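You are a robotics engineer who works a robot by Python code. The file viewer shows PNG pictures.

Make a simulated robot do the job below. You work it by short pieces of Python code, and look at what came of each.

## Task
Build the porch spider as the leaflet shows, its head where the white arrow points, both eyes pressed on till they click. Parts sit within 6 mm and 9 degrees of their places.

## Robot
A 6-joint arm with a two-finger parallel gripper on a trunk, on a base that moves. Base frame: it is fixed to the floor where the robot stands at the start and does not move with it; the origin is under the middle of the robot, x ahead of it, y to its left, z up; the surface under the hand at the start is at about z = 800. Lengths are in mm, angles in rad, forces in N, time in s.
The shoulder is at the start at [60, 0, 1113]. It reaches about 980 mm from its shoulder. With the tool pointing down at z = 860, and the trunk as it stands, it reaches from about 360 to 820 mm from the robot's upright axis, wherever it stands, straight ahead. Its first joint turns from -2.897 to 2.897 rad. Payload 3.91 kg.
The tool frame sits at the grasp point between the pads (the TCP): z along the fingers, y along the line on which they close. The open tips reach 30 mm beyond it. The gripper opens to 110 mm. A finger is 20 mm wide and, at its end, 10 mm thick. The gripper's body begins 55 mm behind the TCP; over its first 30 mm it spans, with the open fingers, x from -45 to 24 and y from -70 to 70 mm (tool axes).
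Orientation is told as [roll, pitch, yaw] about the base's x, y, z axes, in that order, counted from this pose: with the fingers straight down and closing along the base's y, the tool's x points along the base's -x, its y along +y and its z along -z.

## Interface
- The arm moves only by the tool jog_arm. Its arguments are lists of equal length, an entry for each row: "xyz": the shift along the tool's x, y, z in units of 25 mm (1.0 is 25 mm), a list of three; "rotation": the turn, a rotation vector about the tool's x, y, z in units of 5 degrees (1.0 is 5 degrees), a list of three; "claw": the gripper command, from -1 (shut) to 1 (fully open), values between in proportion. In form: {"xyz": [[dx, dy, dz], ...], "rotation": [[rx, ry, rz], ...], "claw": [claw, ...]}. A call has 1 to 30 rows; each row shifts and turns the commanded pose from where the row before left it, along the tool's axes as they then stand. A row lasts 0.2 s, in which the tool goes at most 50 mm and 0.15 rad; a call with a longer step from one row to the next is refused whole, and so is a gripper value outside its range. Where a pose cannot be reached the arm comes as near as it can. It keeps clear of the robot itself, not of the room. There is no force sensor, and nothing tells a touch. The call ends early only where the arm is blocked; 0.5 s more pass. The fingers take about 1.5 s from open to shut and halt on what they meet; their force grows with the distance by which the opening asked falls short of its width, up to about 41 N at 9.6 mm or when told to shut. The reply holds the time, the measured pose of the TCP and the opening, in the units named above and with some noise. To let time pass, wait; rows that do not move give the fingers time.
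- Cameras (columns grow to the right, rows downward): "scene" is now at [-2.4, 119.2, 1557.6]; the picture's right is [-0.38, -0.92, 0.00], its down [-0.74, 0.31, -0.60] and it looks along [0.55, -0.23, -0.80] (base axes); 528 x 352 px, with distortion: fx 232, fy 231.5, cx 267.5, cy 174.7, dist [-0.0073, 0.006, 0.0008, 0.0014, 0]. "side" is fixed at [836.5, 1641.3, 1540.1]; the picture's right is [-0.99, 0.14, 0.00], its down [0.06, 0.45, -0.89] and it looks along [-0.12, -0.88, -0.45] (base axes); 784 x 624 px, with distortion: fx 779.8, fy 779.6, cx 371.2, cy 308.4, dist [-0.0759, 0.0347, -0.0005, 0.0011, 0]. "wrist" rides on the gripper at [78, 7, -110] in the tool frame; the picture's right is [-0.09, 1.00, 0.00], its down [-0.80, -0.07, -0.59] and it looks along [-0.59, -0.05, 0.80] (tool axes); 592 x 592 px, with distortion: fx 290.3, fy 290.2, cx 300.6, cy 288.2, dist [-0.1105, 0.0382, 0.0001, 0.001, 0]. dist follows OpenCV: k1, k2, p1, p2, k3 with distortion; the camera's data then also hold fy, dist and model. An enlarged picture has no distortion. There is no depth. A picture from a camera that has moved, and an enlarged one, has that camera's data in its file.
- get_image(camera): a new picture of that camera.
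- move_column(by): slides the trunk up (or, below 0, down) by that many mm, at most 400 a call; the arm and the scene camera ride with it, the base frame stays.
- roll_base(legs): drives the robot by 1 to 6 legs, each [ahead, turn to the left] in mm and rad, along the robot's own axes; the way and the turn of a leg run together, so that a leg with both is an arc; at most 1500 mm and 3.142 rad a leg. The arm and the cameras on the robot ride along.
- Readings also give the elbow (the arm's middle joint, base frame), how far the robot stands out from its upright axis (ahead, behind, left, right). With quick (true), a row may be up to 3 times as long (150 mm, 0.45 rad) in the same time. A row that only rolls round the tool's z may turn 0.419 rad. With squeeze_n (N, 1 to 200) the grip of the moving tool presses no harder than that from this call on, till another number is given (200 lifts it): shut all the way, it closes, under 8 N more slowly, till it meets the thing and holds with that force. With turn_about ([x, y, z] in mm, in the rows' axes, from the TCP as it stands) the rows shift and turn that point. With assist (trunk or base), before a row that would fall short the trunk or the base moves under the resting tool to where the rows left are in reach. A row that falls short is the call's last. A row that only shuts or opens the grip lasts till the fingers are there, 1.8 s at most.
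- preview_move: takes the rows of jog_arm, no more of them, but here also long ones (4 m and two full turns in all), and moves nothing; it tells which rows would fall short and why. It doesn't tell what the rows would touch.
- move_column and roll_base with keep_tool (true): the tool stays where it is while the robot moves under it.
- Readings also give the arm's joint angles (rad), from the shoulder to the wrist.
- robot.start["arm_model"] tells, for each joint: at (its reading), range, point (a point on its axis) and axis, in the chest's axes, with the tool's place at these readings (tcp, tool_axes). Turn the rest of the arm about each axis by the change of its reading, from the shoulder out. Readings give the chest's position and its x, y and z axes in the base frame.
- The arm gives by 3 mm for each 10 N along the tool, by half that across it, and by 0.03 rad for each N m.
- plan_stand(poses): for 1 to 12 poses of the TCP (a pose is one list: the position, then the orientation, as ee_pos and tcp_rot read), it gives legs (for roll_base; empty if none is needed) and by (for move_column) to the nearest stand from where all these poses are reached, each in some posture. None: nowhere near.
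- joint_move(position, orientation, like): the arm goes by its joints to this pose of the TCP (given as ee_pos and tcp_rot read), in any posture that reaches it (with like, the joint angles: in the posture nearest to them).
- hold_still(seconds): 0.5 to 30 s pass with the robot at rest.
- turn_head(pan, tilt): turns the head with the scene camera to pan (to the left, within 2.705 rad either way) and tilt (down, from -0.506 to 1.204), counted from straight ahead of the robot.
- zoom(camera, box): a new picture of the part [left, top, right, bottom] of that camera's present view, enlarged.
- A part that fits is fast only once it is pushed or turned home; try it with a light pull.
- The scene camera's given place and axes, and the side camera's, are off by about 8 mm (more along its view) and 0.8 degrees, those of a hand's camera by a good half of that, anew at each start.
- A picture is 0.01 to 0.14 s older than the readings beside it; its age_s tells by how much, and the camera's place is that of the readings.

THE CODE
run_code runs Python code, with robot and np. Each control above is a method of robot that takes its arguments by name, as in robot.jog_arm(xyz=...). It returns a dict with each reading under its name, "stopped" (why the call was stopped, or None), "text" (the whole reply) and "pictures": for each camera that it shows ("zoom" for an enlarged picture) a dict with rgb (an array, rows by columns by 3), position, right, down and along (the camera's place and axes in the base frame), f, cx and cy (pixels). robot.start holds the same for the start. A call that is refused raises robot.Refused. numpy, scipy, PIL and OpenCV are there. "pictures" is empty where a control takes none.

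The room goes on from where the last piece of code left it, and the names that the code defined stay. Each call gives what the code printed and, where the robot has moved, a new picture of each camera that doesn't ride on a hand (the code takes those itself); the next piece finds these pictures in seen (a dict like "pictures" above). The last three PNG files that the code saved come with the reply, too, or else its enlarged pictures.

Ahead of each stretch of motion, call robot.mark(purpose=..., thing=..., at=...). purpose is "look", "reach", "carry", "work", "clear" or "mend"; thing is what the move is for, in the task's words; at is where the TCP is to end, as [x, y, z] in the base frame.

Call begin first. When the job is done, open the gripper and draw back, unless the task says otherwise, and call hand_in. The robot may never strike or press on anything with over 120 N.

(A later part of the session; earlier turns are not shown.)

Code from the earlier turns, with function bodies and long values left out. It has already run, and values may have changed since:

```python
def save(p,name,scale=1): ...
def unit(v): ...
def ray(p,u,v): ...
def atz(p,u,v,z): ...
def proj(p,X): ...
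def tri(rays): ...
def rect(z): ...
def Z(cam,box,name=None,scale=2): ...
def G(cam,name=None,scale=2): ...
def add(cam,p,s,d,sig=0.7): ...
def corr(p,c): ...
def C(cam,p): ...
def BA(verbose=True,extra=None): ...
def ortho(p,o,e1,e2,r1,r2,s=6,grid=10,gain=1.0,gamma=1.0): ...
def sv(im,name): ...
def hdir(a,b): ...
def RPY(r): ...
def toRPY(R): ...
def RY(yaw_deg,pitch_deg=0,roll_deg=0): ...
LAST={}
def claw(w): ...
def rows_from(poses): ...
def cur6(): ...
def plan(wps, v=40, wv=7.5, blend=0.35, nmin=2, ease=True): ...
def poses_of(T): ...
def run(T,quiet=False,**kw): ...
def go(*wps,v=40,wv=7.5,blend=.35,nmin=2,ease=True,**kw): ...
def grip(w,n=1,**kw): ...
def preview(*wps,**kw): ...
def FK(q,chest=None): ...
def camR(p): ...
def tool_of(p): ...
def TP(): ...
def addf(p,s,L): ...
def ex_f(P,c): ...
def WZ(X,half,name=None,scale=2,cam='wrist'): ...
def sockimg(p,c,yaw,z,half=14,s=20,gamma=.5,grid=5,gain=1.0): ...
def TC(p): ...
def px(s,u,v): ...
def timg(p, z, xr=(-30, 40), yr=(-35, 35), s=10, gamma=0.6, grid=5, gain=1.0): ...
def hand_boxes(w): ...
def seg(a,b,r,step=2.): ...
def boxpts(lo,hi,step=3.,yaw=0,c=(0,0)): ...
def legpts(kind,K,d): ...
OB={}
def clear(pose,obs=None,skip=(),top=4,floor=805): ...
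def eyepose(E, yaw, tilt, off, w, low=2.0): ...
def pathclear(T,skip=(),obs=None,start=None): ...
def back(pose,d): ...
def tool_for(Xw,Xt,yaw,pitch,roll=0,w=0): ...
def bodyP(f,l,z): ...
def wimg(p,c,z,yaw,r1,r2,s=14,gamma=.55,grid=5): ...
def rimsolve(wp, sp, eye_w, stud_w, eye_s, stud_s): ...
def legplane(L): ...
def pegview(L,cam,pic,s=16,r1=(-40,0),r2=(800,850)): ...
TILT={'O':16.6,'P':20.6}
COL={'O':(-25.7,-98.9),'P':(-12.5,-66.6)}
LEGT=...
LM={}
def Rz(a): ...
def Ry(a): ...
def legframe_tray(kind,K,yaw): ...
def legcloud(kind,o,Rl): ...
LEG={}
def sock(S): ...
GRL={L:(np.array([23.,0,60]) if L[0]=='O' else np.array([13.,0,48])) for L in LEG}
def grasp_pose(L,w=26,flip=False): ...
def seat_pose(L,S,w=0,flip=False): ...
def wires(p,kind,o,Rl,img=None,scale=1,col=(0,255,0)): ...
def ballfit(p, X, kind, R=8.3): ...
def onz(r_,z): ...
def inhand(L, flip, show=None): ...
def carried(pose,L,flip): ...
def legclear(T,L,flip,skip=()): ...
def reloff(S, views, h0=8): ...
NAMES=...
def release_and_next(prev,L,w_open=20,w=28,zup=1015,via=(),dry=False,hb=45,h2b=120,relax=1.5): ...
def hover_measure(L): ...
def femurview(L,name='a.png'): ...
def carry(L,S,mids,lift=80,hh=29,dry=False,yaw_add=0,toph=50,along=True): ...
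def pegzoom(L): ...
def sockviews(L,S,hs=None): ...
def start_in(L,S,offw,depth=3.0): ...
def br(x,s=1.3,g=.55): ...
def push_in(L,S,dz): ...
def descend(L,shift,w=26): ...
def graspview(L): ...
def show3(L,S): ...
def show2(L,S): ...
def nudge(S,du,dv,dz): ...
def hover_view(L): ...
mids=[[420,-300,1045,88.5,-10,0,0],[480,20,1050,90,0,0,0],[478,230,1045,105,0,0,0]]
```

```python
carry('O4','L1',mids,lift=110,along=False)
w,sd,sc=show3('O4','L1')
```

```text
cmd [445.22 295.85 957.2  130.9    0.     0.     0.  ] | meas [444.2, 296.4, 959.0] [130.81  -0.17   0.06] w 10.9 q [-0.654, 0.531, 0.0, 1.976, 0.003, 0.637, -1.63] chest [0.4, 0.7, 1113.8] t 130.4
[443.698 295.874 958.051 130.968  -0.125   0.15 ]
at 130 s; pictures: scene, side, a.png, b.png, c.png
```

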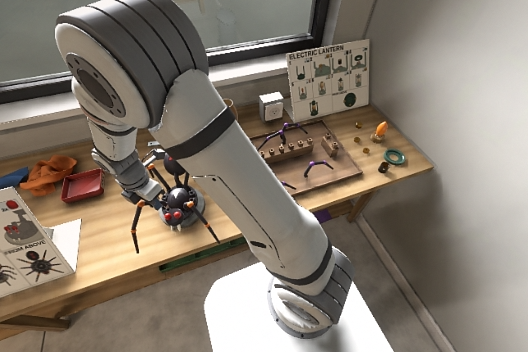

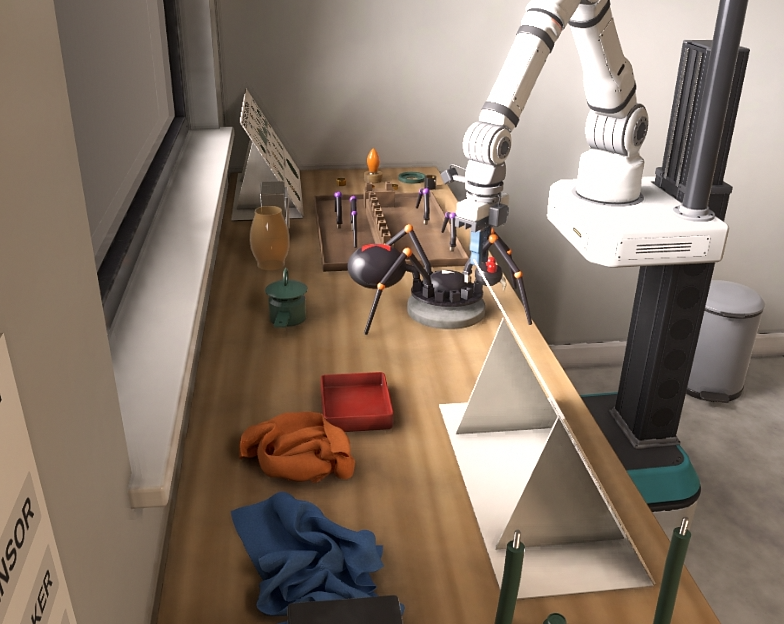

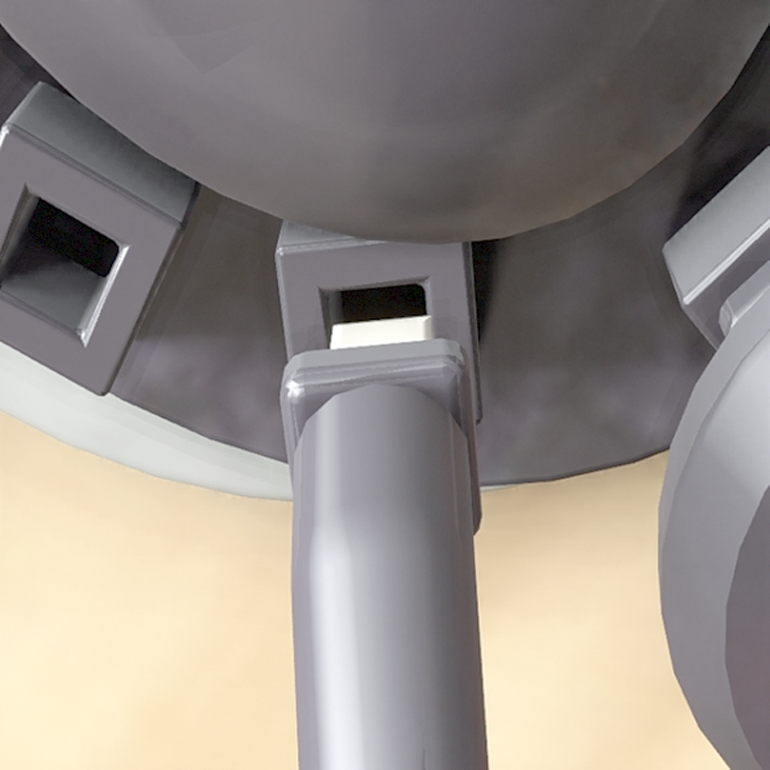

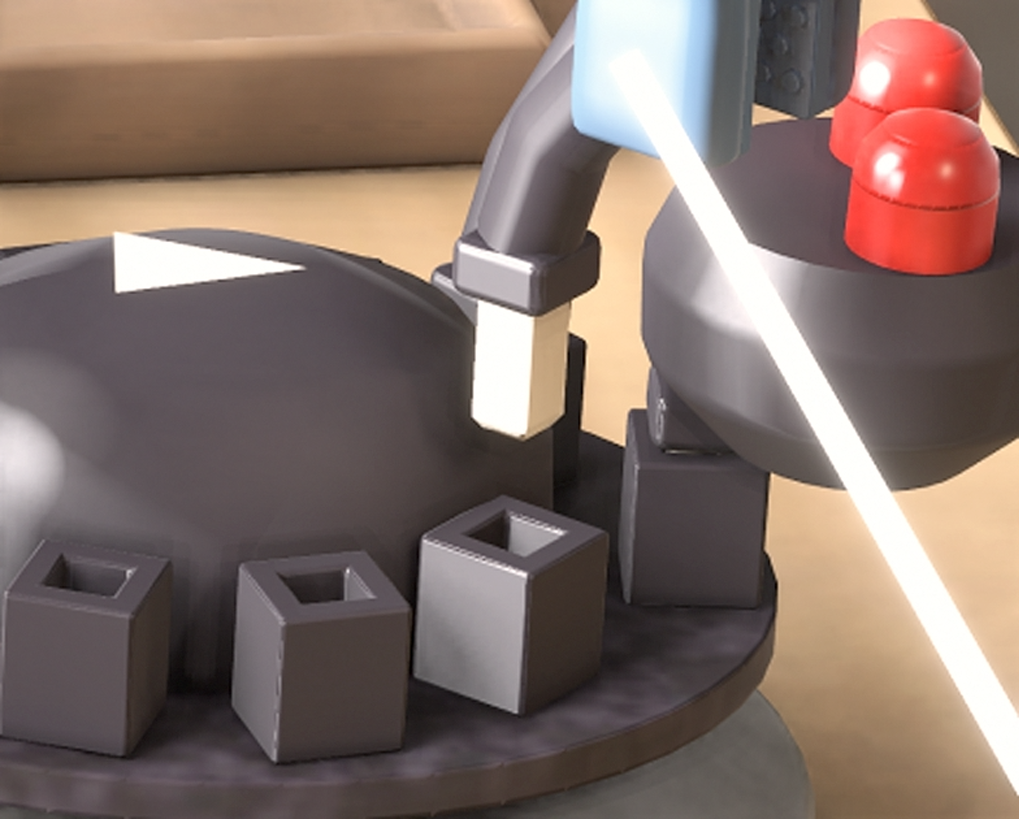

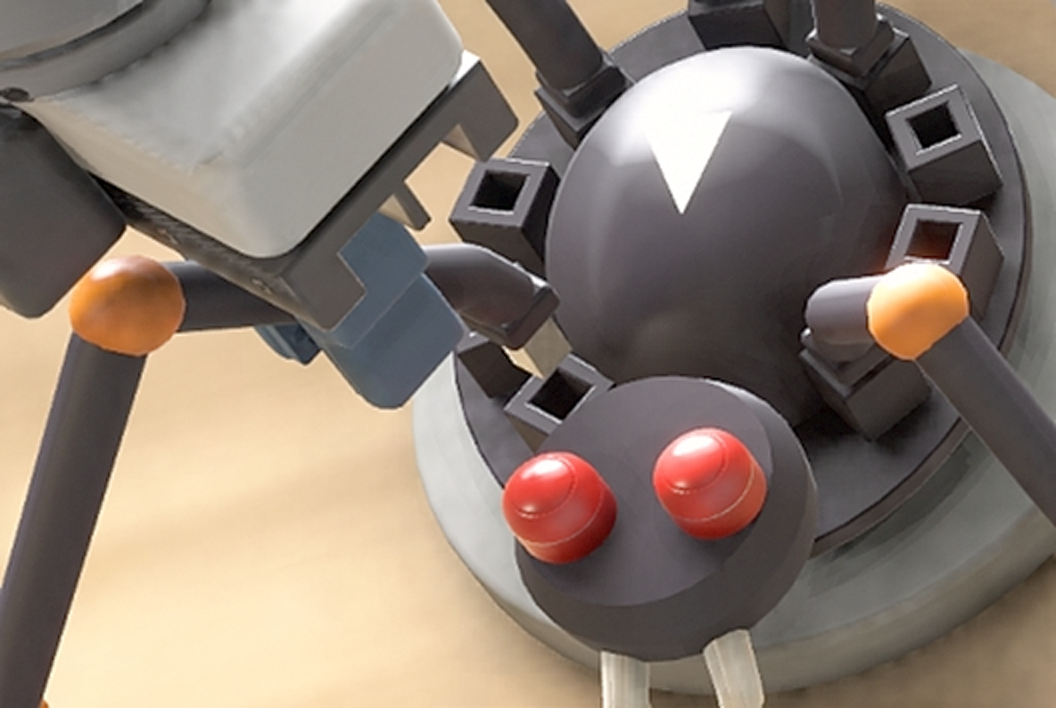

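```python
off,offw=reloff('L1',[('side',sd,1.3,{(-1,-1,4.9):(460,534),(1,-1,4.9):(524,556),(1,1,4.9):(569,532),(-1,1,4.9):(507,509)},{(-1,-1,4):(473,414),(1,-1,4):(526,436),(1,1,4):(564,412)}),
 ('wrist',w,1.3,{(-1,-1,4.9):(318,288),(-1,1,4.9):(430,277),(-1,-1,8.2):(277,254)},{(-1,-1,4):(332,324),(-1,1,4):(431,315)})])
print(off,offw)
r=start_in('O4','L1',offw*[.8,.8,1],depth=0.5)
w,sd,sc=show2('O4','L1')
```

```text
side socket px shift [3.  2.8] spread mm [0.15 0.09]
wrist socket px shift [-2.6 10.6] spread mm [0.11 0.11]
res mm [-0.27  0.19 -0.22 -0.24 -0.27  0.16  0.23  0.27  0.22  0.18]
[-1.682  1.117 15.238] [ 0.257 -2.003 15.238]
cmd [445.02 297.45 942.96 130.9    0.     0.     0.  ] | meas [443.7, 296.9, 943.8] [130.81  -0.17   0.06] w 10.9 q [-0.658, 0.56, 0.0, 1.979, 0.003, 0.602, -1.627] chest [0.3, 0.7, 1113.8] t 132.0
at 132 s; pictures: scene, side, a.png
```

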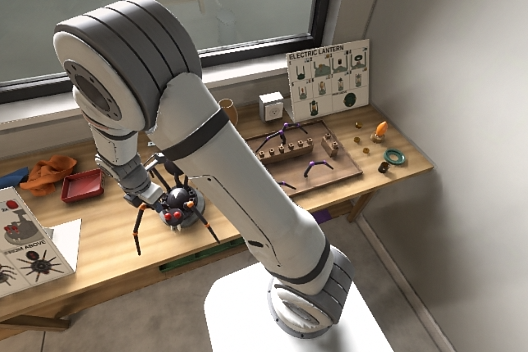

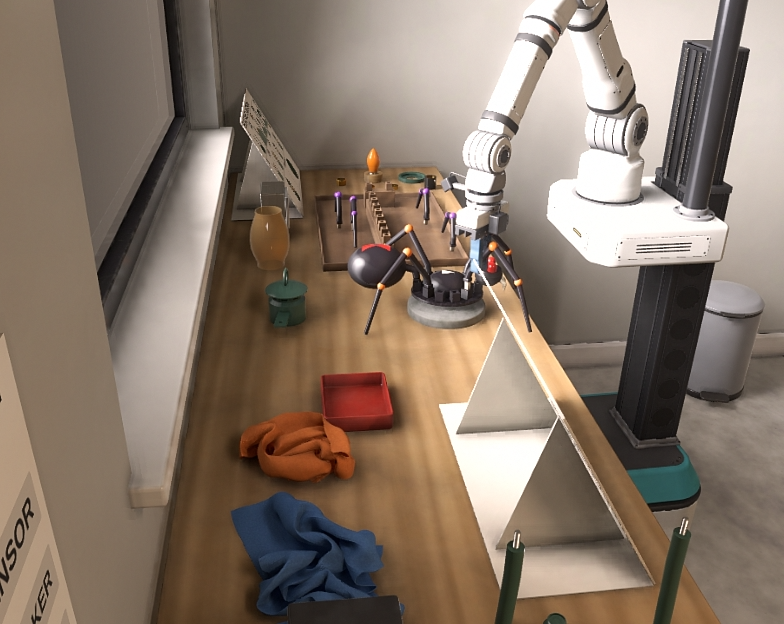

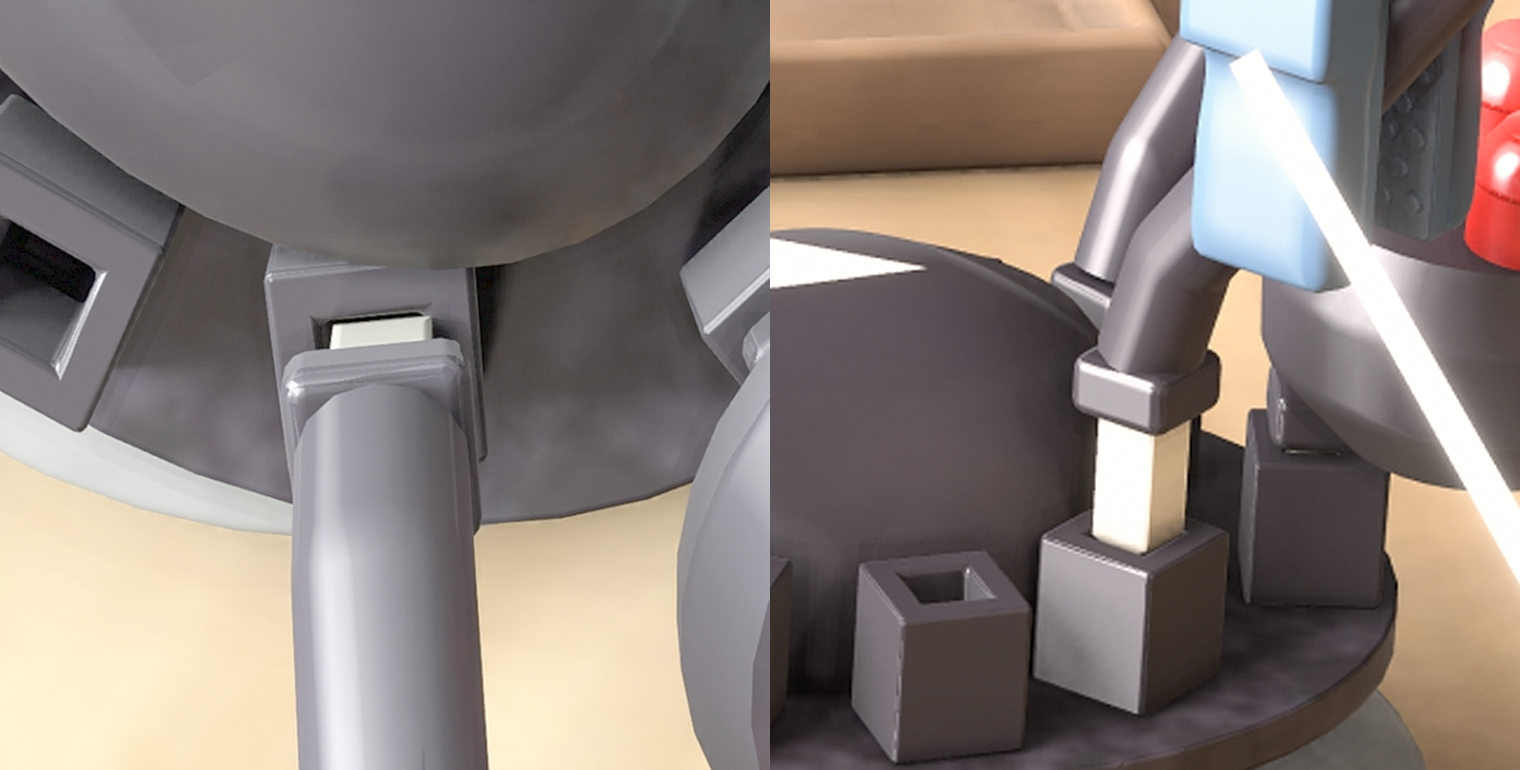

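```python
z0=LAST['ee_pos'][2]
r=nudge('L1',0,-0.75,4.5)
print(z0-r['ee_pos'][2])
if z0-r['ee_pos'][2]>3: push_in('O4','L1',14)
else: show2('O4','L1')
```

```text
cmd [445.59 297.94 938.46 130.9    0.     0.     0.  ] | meas [445.4, 298.1, 937.2] [130.81  -0.17   0.06] w 10.9 q [-0.658, 0.572, 0.0, 1.976, 0.002, 0.595, -1.627] chest [0.1, 0.6, 1113.8] t 133.0
6.599999999999909
cmd [445.59 297.94 924.46 130.9    0.     0.     0.  ] | meas [444.2, 298.0, 927.1] [130.86   0.23   0.  ] w 10.9 q [-0.661, 0.595, 0.0, 1.979, -0.007, 0.567, -1.616] chest [-0.0, 0.4, 1113.9] t 134.1
at 134 s; pictures: scene, side, a.png
```

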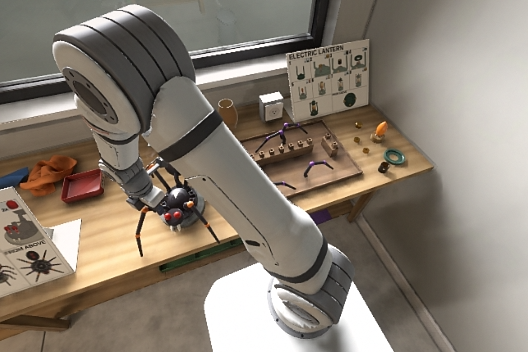

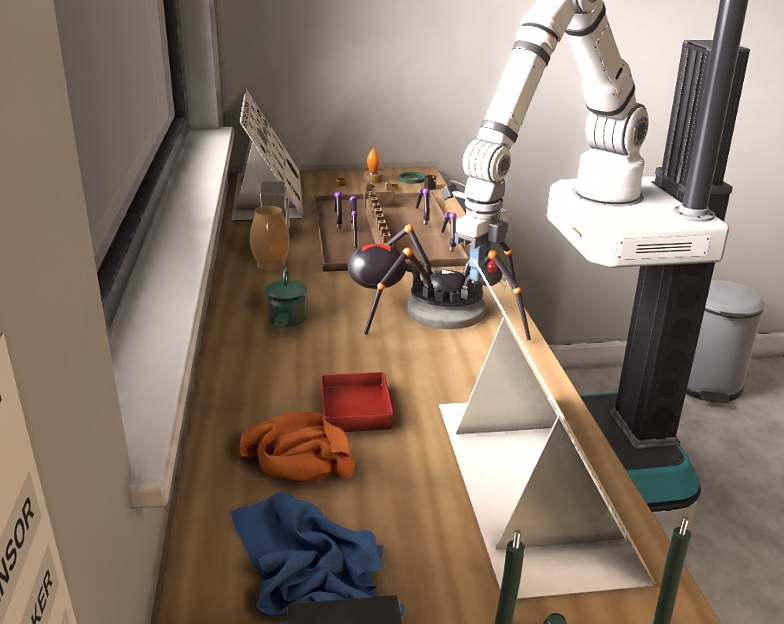

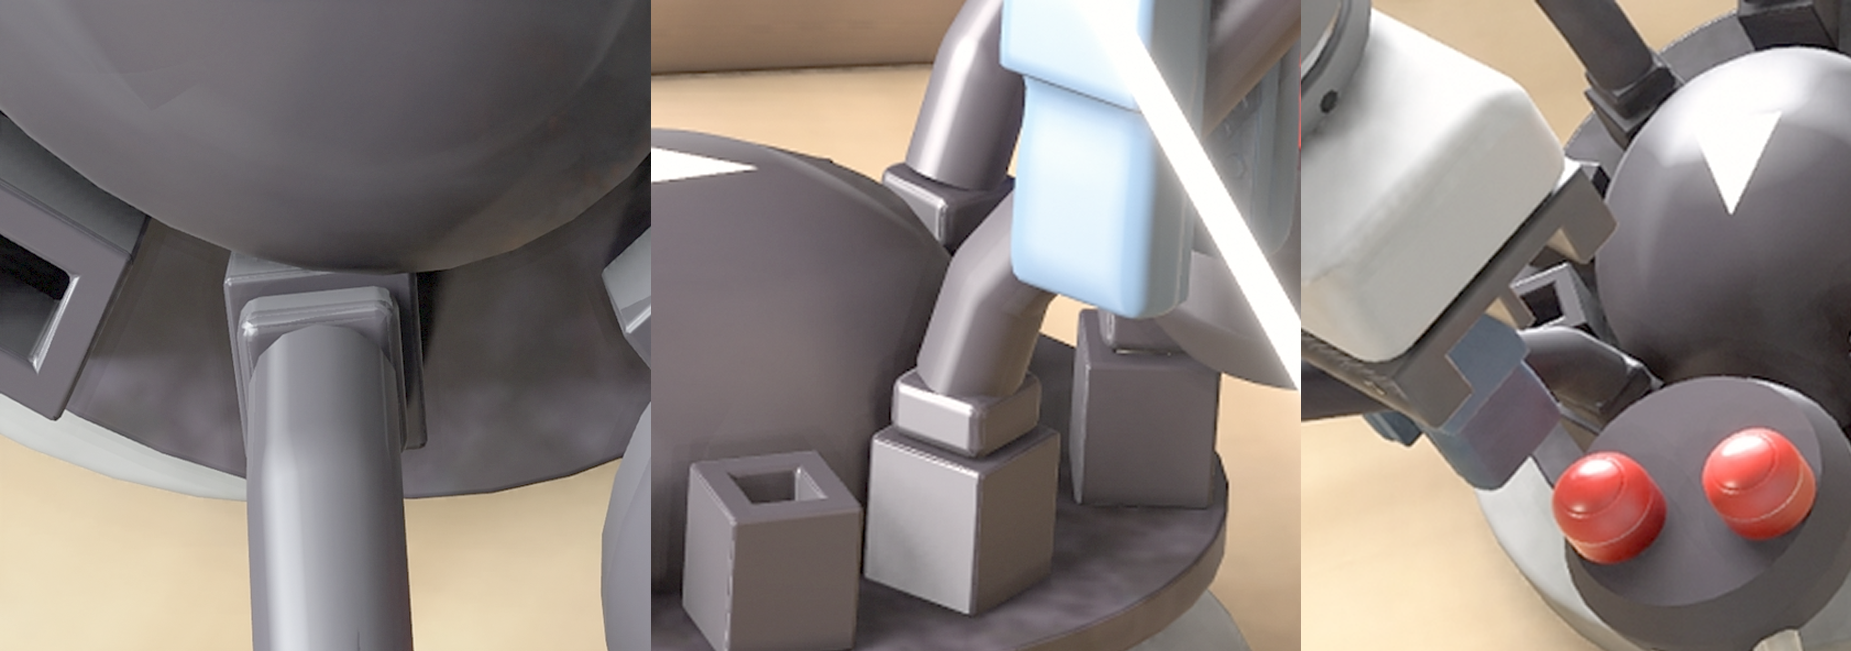

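```python
for L in ('P3','P4'):
    for gr in ((13,48),(13,52),(10,46),(16,54)):
        for w_ in (19,22):
            GRL[L]=np.array([gr[0],0,gr[1]],float); g=grasp_pose(L,w_)
            print(L,gr,w_,pathclear(np.linspace(back(g,60),g,12),start=back(g,60))[:3])
    GRL[L]=np.array([13.,0,48])
sdp=WZ([650,-220,860],32,'a.png',1.4,'side')
p=C('side',sdp)
for L in ('P3','P4'):
    o,Rl=legframe_tray('P',LEG[L]['K'],LEG[L]['yaw']); im=wires(p,'P',o,Rl,scale=1.4,img=None if L=='P3' else im)
sv(im,'a.png')
```

```text
P3 (13, 48) 19 [(2.8, 'P4', 'fin-'), (3.5, 'P3', 'tip+'), (24.2, 'rack', 'tip+')]
P3 (13, 48) 22 [(1.3, 'P4', 'fin-'), (5.0, 'P3', 'tip+'), (22.7, 'rack', 'tip+')]
P3 (13, 52) 19 [(2.8, 'P4', 'fin-'), (3.5, 'P3', 'tip+'), (24.2, 'rack', 'tip+')]
P3 (13, 52) 22 [(1.3, 'P4', 'fin-'), (5.0, 'P3', 'tip+'), (22.7, 'rack', 'tip+')]
P3 (10, 46) 19 [(2.8, 'P4', 'fin-'), (3.5, 'P3', 'tip+'), (24.1, 'rack', 'tip+')]
P3 (10, 46) 22 [(1.3, 'P4', 'fin-'), (5.0, 'P3', 'tip+'), (22.6, 'rack', 'tip+')]
P3 (16, 54) 19 [(2.9, 'P4', 'fin-'), (3.5, 'P3', 'tip-'), (24.4, 'rack', 'tip+')]
P3 (16, 54) 22 [(1.4, 'P4', 'fin-'), (5.0, 'P3', 'tip-'), (22.9, 'rack', 'tip+')]
P4 (13, 48) 19 [(0.6, 'P3', 'fin-'), (3.5, 'P4', 'tip-'), (40.3, 'wallF', 'tip+')]
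P4 (13, 48) 22 [(-0.9, 'P3', 'fin-'), (5.0, 'P4', 'tip-'), (39.2, 'wallF', 'tip+')]
P4 (13, 52) 19 [(0.6, 'P3', 'fin-'), (3.5, 'P4', 'tip-'), (42.8, 'wallF', 'tip+')]
P4 (13, 52) 22 [(-0.9, 'P3', 'fin-'), (5.0, 'P4', 'tip-'), (41.8, 'wallF', 'tip+')]
P4 (10, 46) 19 [(0.6, 'P3', 'fin-'), (3.5, 'P4', 'tip+'), (37.6, 'floor', '')]
P4 (10, 46) 22 [(-0.9, 'P3', 'fin-'), (5.0, 'P4', 'tip+'), (37.3, 'wallF', 'tip+')]
P4 (16, 54) 19 [(1.3, 'P3', 'fin-'), (3.5, 'P4', 'tip+'), (44.9, 'wallF', 'tip+')]
P4 (16, 54) 22 [(-0.0, 'P3', 'fin-'), (5.0, 'P4', 'tip+'), (43.9, 'wallF', 'tip+')]
at 134 s; pictures: a.png
```

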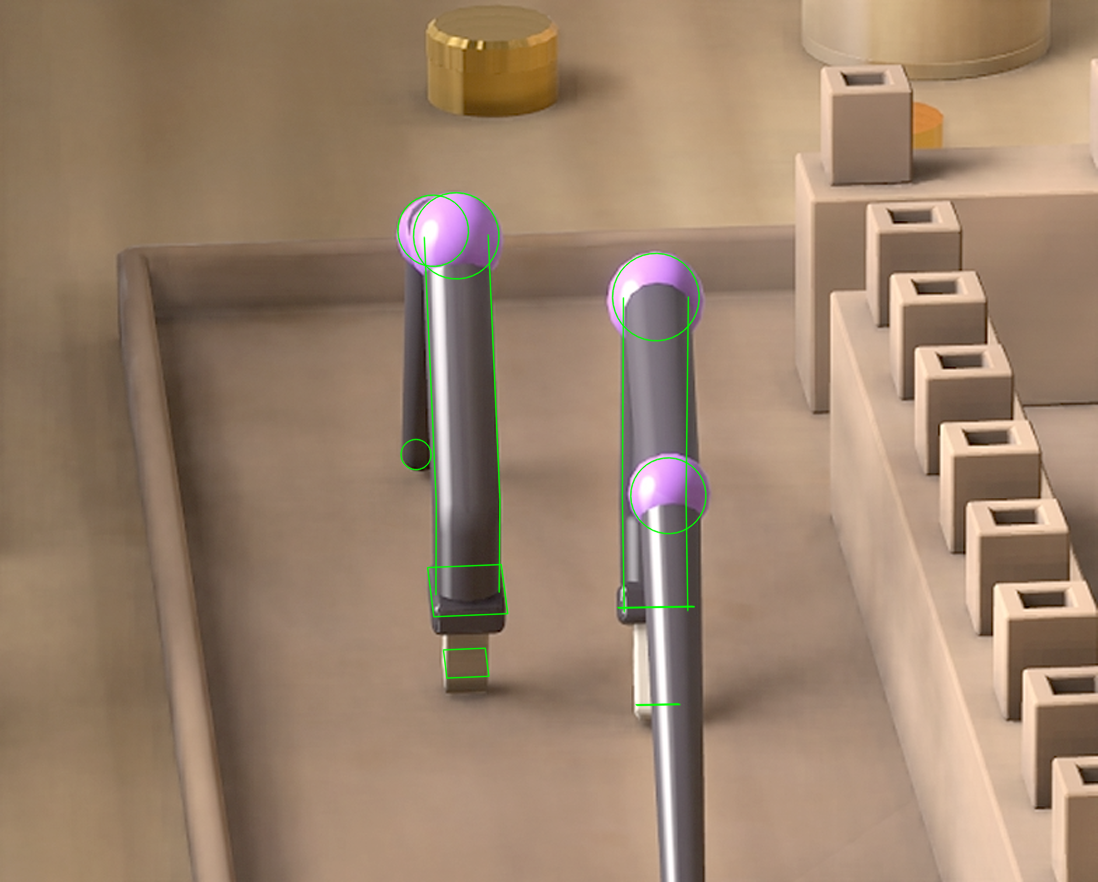

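```python
COL['P']=(-12.6,-67.6); LEGT['P'].update(tip=(-5.9,-85.4),col=COL['P'],bend=(-17.5,-47))
Rl=Ry(-TILT['P']); LM['P']={n_:Rl.T@np.array([v[0]-COL['P'][0],0,v[1]-COL['P'][1]]) for n_,v in LEGT['P'].items()}
LEG['P4']['K'][2]=893.8
for L in ('P1','P2','P3','P4'): OB[L]=legcloud('P',*legframe_tray('P',LEG[L]['K'],LEG[L]['yaw'])); GRL[L]=np.array([13.5,0,50])
NAMES.update(P3='first purple leg',P4='second purple leg',P1='third purple leg',P2='fourth purple leg')
release_and_next('O4','P3',w_open=19,w=20,zup=1030,hb=55,h2b=125,dry=True)
release_and_next('O4','P3',w_open=19,w=20,zup=1030,hb=55,h2b=125)
wz=hover_view('P3')
sdp=WZ([640,-220,890],32,'b.png',1.3,'side')
```

```text
20 [(-6.0, 'mL1', 'tip+'), (7.9, 'P4', 'tip-'), (13.7, 'P3', 'tip+'), (15.8, 'head', 'tip+'), (22.8, 'eyes', 'tip+'), (35.3, 'dome', 'tip+')]
every row is in reach
20 [(1.3, 'mL1', 'tip+'), (7.7, 'head', 'tip+'), (7.9, 'P4', 'tip-'), (13.7, 'P3', 'tip+'), (14.7, 'eyes', 'tip+'), (36.3, 'dome', 'tip+')]
cmd [ 629.67 -241.54  929.31   85.65  -20.6     0.     20.  ] | meas [629.6, -242.0, 929.8] [ 85.94 -20.63  -0.17] w 19.1 q [0.506, 0.901, 0.0, 1.37, 0.377, 1.058, -2.224] chest [0.4, 0.7, 1113.8] t 139.5
[ 629.474 -240.951  930.428   85.924  -20.721   -0.126]
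tool - cmd [-0.196  0.59   1.115]
at 139 s; pictures: scene, side, a.png, b.png
```

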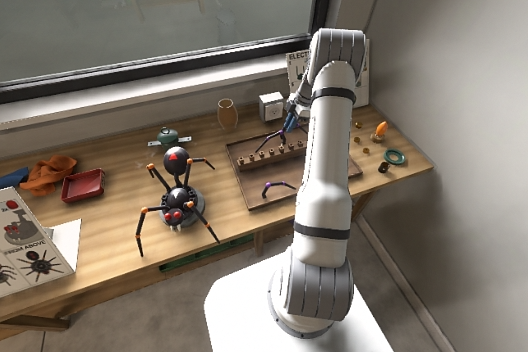

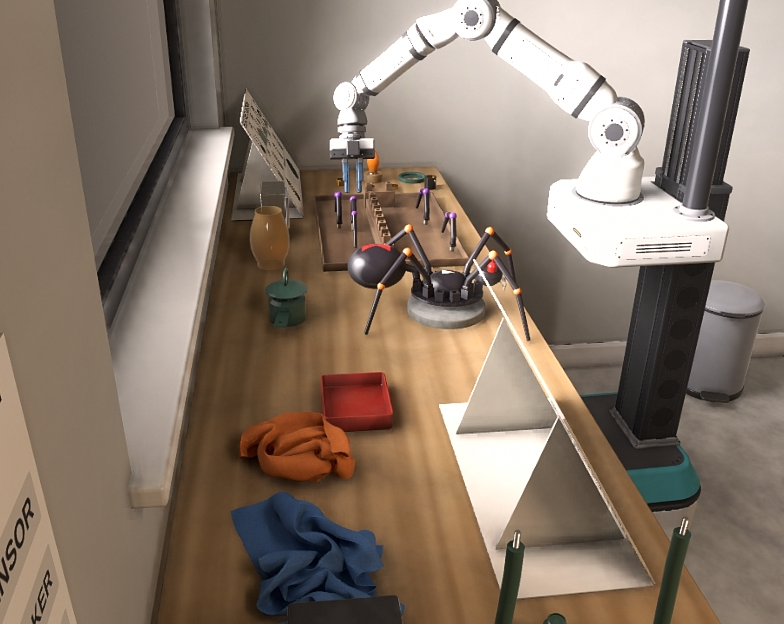

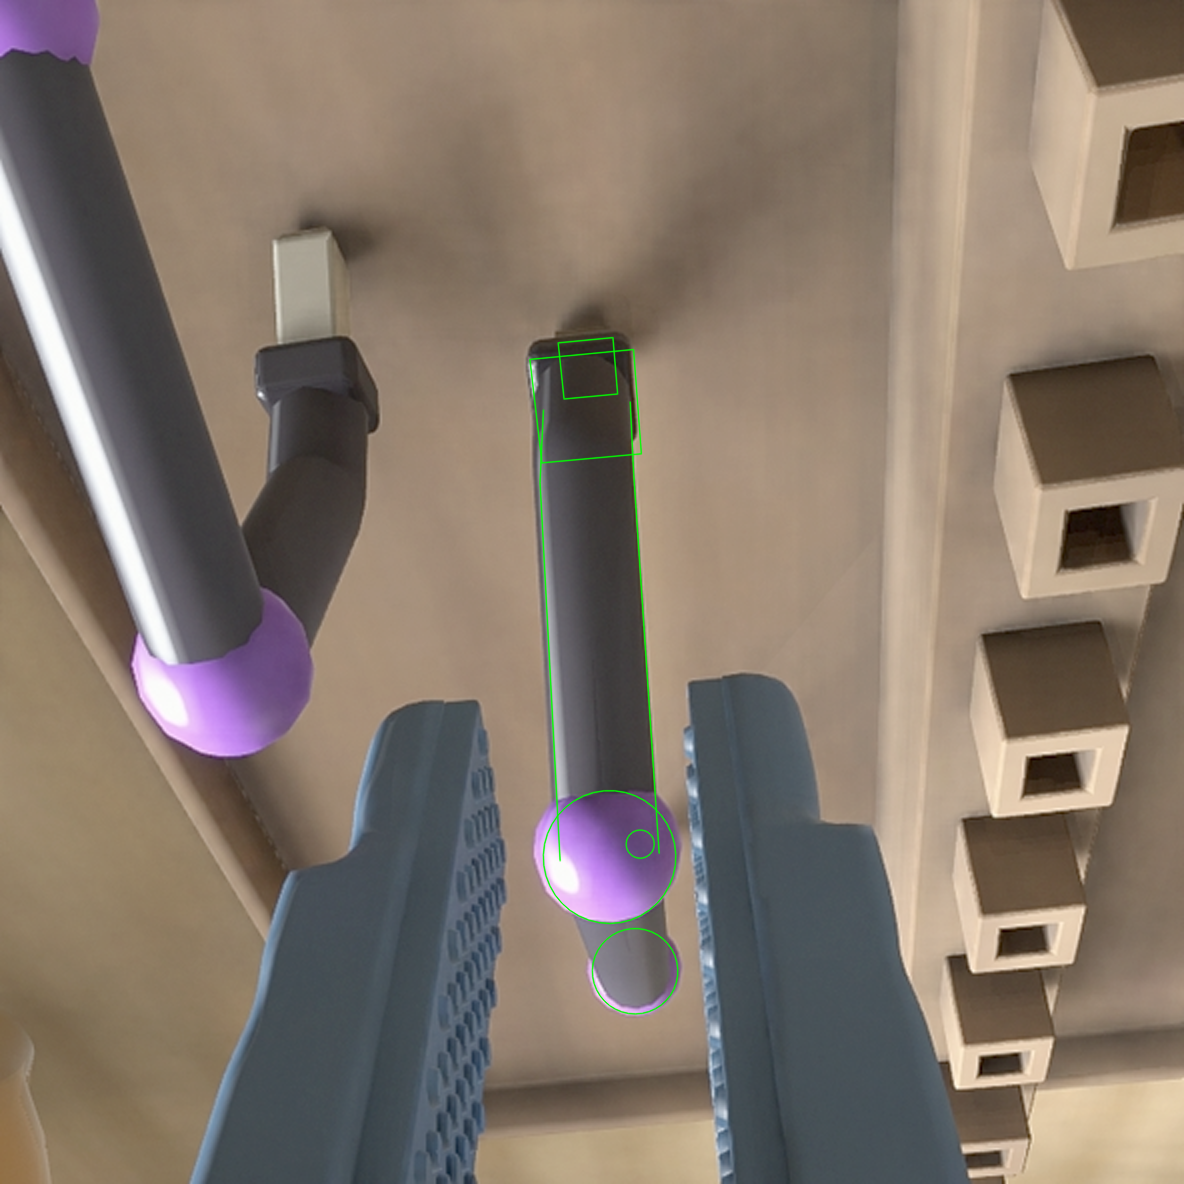

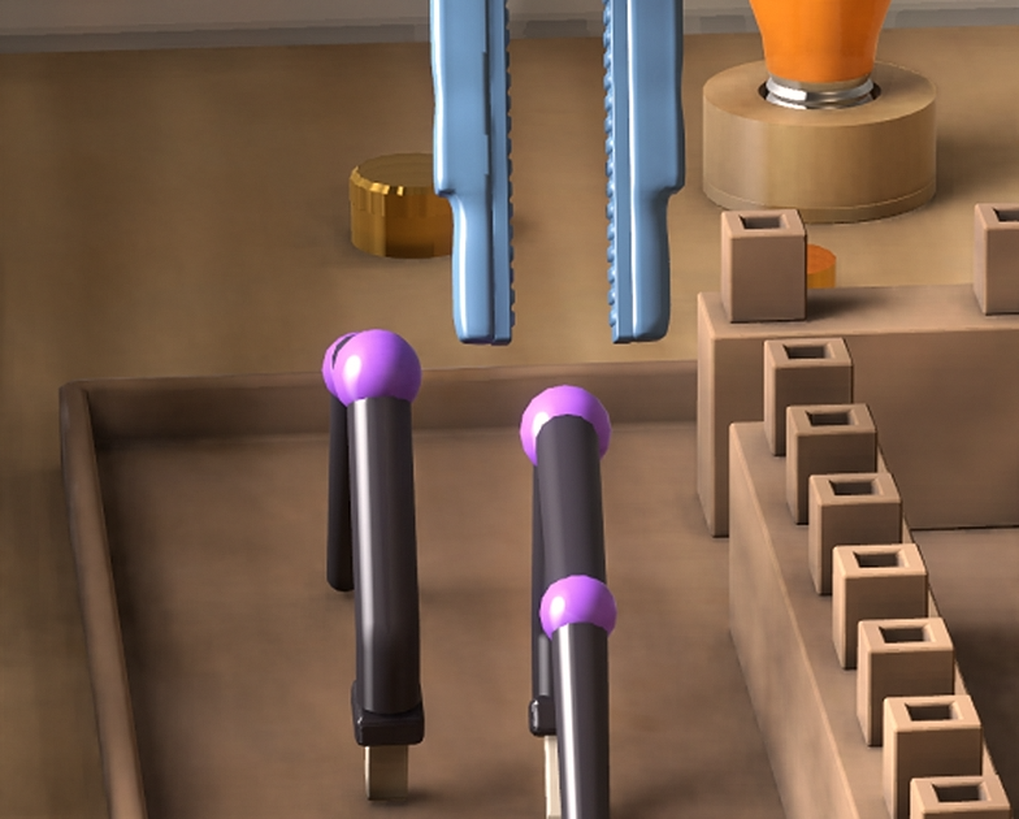

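```python
g=grasp_pose('P3',20); g[:3]+=[0.3,-1.0,0]
r=go(back(g,40),g,v=11); print(TP())
w36=graspview('P3')
sdp=WZ([640,-220,890],32,'b.png',1.3,'side')
```

```text
cmd [ 631.44 -223.25  877.83   85.65  -20.6     0.     20.  ] | meas [630.4, -222.7, 877.7] [ 85.94 -20.63  -0.17] w 19.1 q [0.482, 0.97, 0.0, 1.398, 0.407, 0.96, -2.248] chest [0.4, 0.6, 1113.8] t 141.2
[ 629.586 -223.243  876.481   86.08   -20.696   -0.134]
at 141 s; pictures: scene, side, a.png, b.png
```

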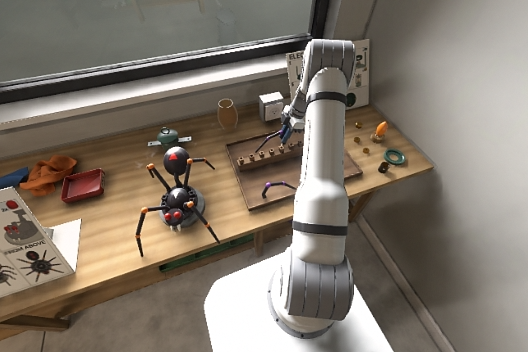

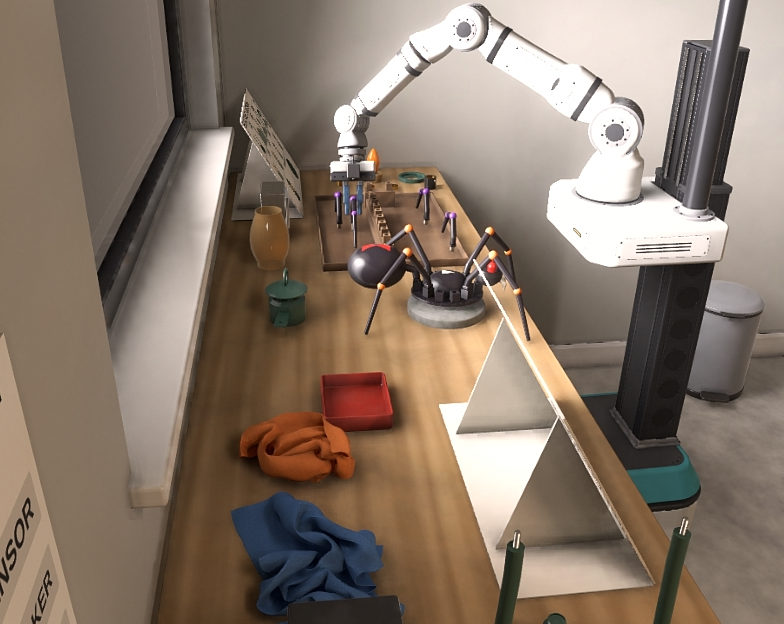

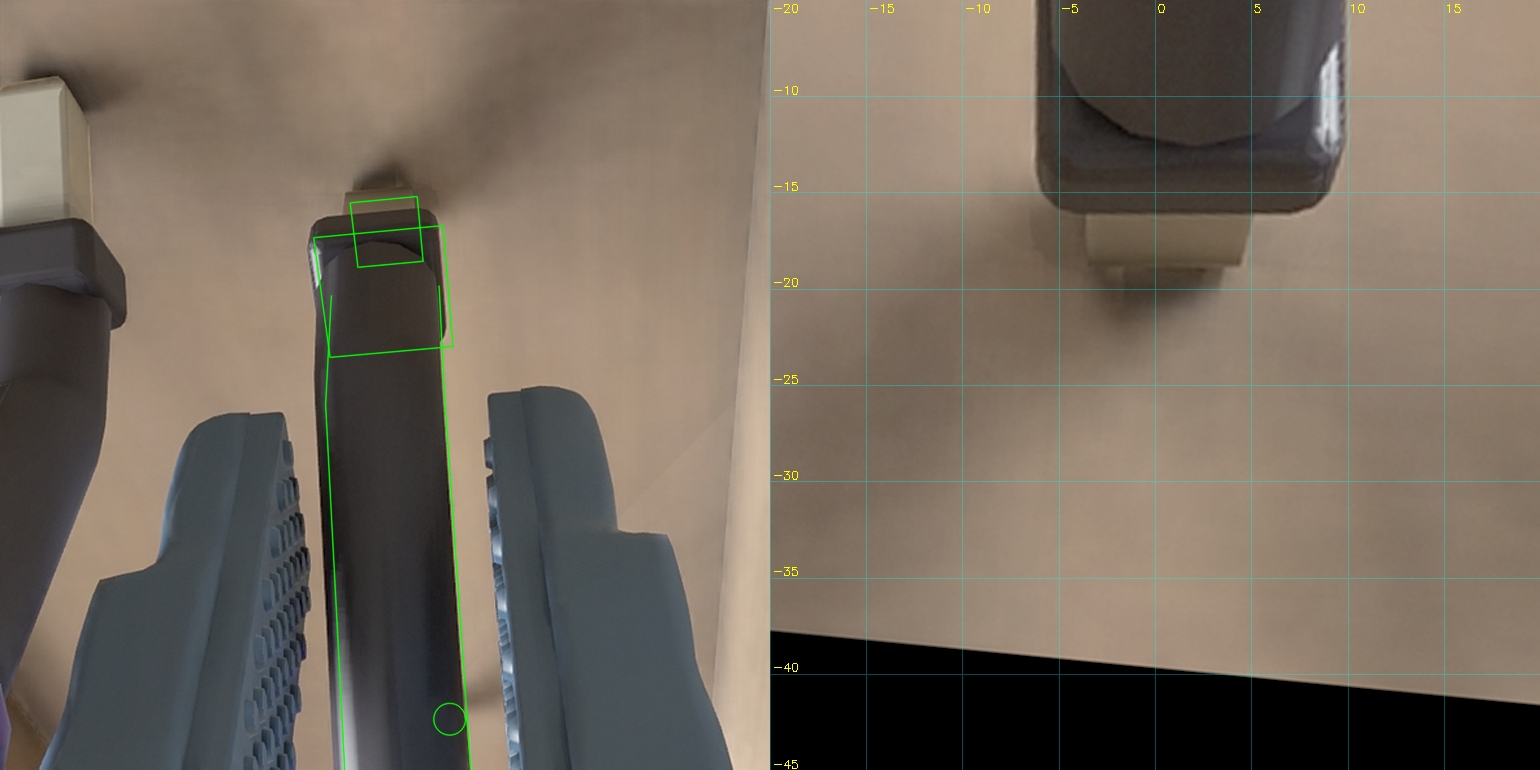

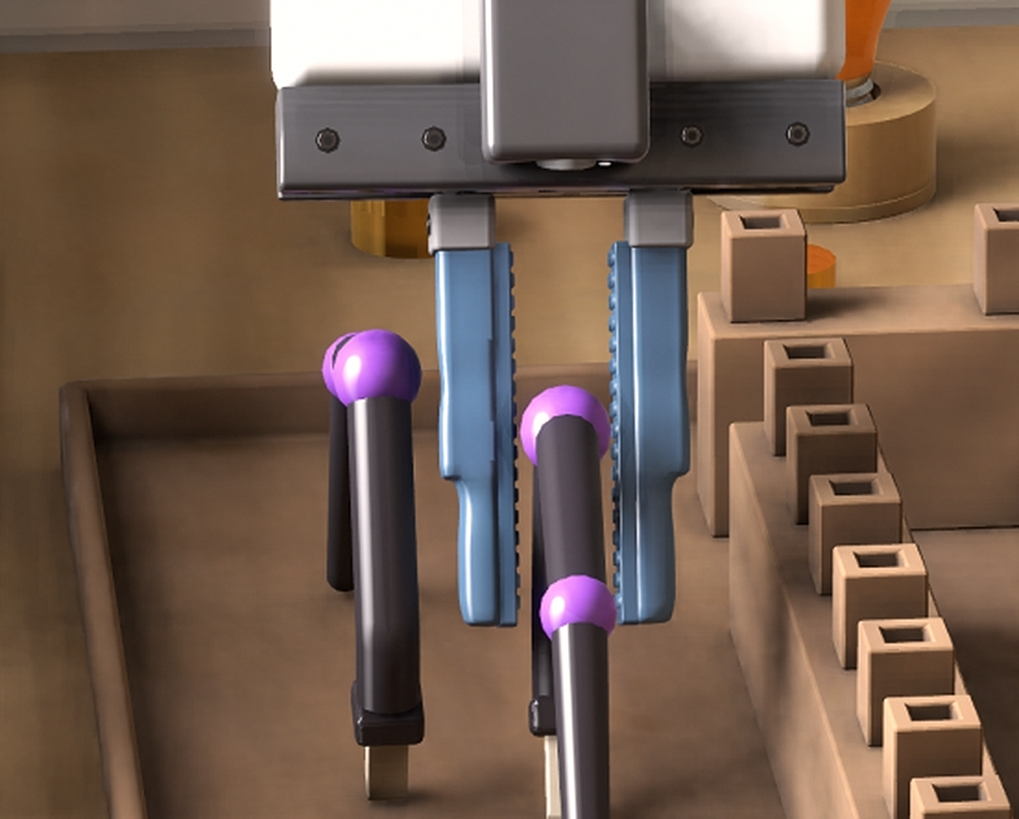

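```python
GRL['P3']=np.array([14.7,0,50])
t=cur6(); t[0]+=0.4; t[6]=0
r=run([t])
DP={'O':0.,'P':1.2}
def seat_pose(L,S,w=0,flip=False):
    o,a=sock(S); dp=DP[L[0]]
    p=o+[0,0,1.-17.5]+Rz(a)@Ry(dp)@(GRL[L]+[0,0,17.5])
    return np.array([*p,a,dp,0,w])
mids=[[600,-180,1030,88,-12,0,0],[492,40,1045,92,0,0,0],[487,220,1040,95,1,0,0]]
carry('P3','L2',mids,lift=85,dry=True,toph=60)
wb=pegzoom('P3')
```

```text
cmd [ 631.84 -223.25  877.83   85.65  -20.6    -0.      0.  ] | meas [632.6, -223.4, 877.0] [ 85.94 -20.63  -0.17] w 11.1 q [0.482, 0.974, 0.0, 1.391, 0.405, 0.963, -2.246] chest [0.4, 0.6, 1113.8] t 141.7
23 [(11.6, 'P4', 'fin-'), (24.0, 'mL1', 'tip+'), (34.4, 'rack', 'tip+'), (44.2, 'dome', 'tip+'), (45.8, 'floor', ''), (50.7, 'mL4', 'tip-')]
[(13.2, 'dome', 22), (19.0, 'mL1', 22), (19.9, 'P4', 0), (36.4, 'rack', 0), (40.7, 'mL4', 22), (46.3, 'mR4', 14)]
every row is in reach
at 142 s; pictures: scene, side, 508_zoom.png
```

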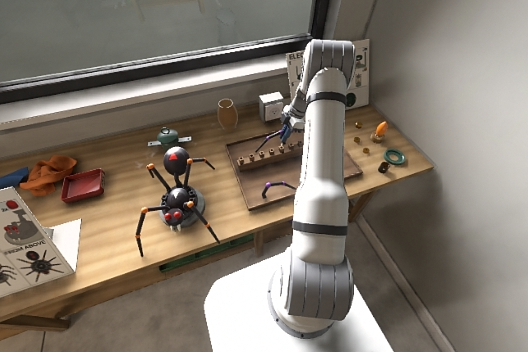

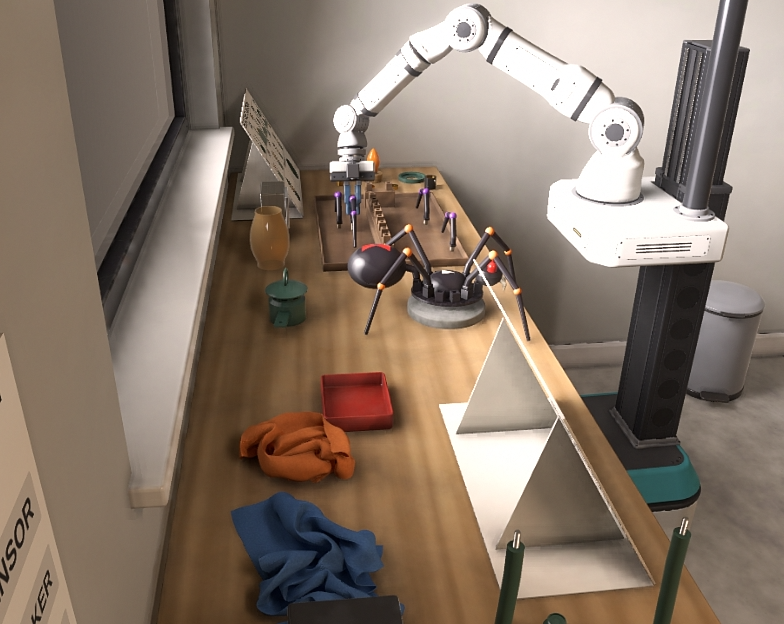

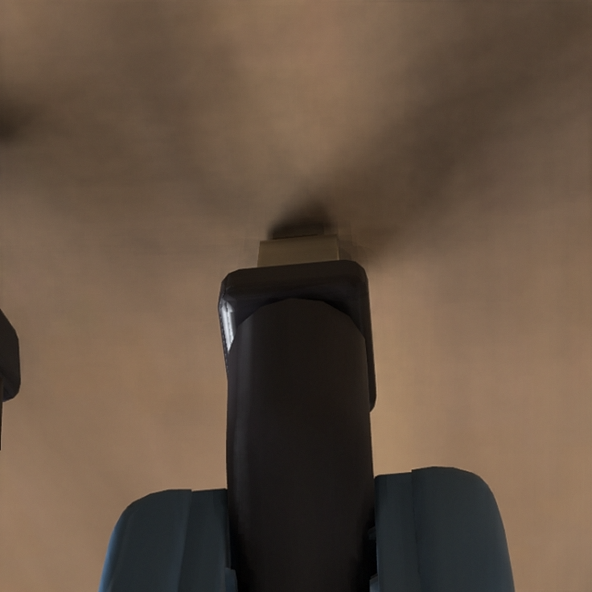

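```python
carry('P3','L2',mids,lift=85,toph=60)
w,sd,sc=show3('P3','L2')
```

```text
cmd [485.89 304.59 946.88  95.8    1.2    0.     0.  ] | meas [485.1, 305.4, 947.1] [95.8   1.15  0.06] w 11.0 q [-0.63, 0.621, 0.0, 1.843, -0.024, 0.688, -1.023] chest [0.3, 0.7, 1113.8] t 146.8
[482.79  305.198 947.375  95.88    1.056   0.047]
at 147 s; pictures: scene, side, a.png, b.png, c.png
```

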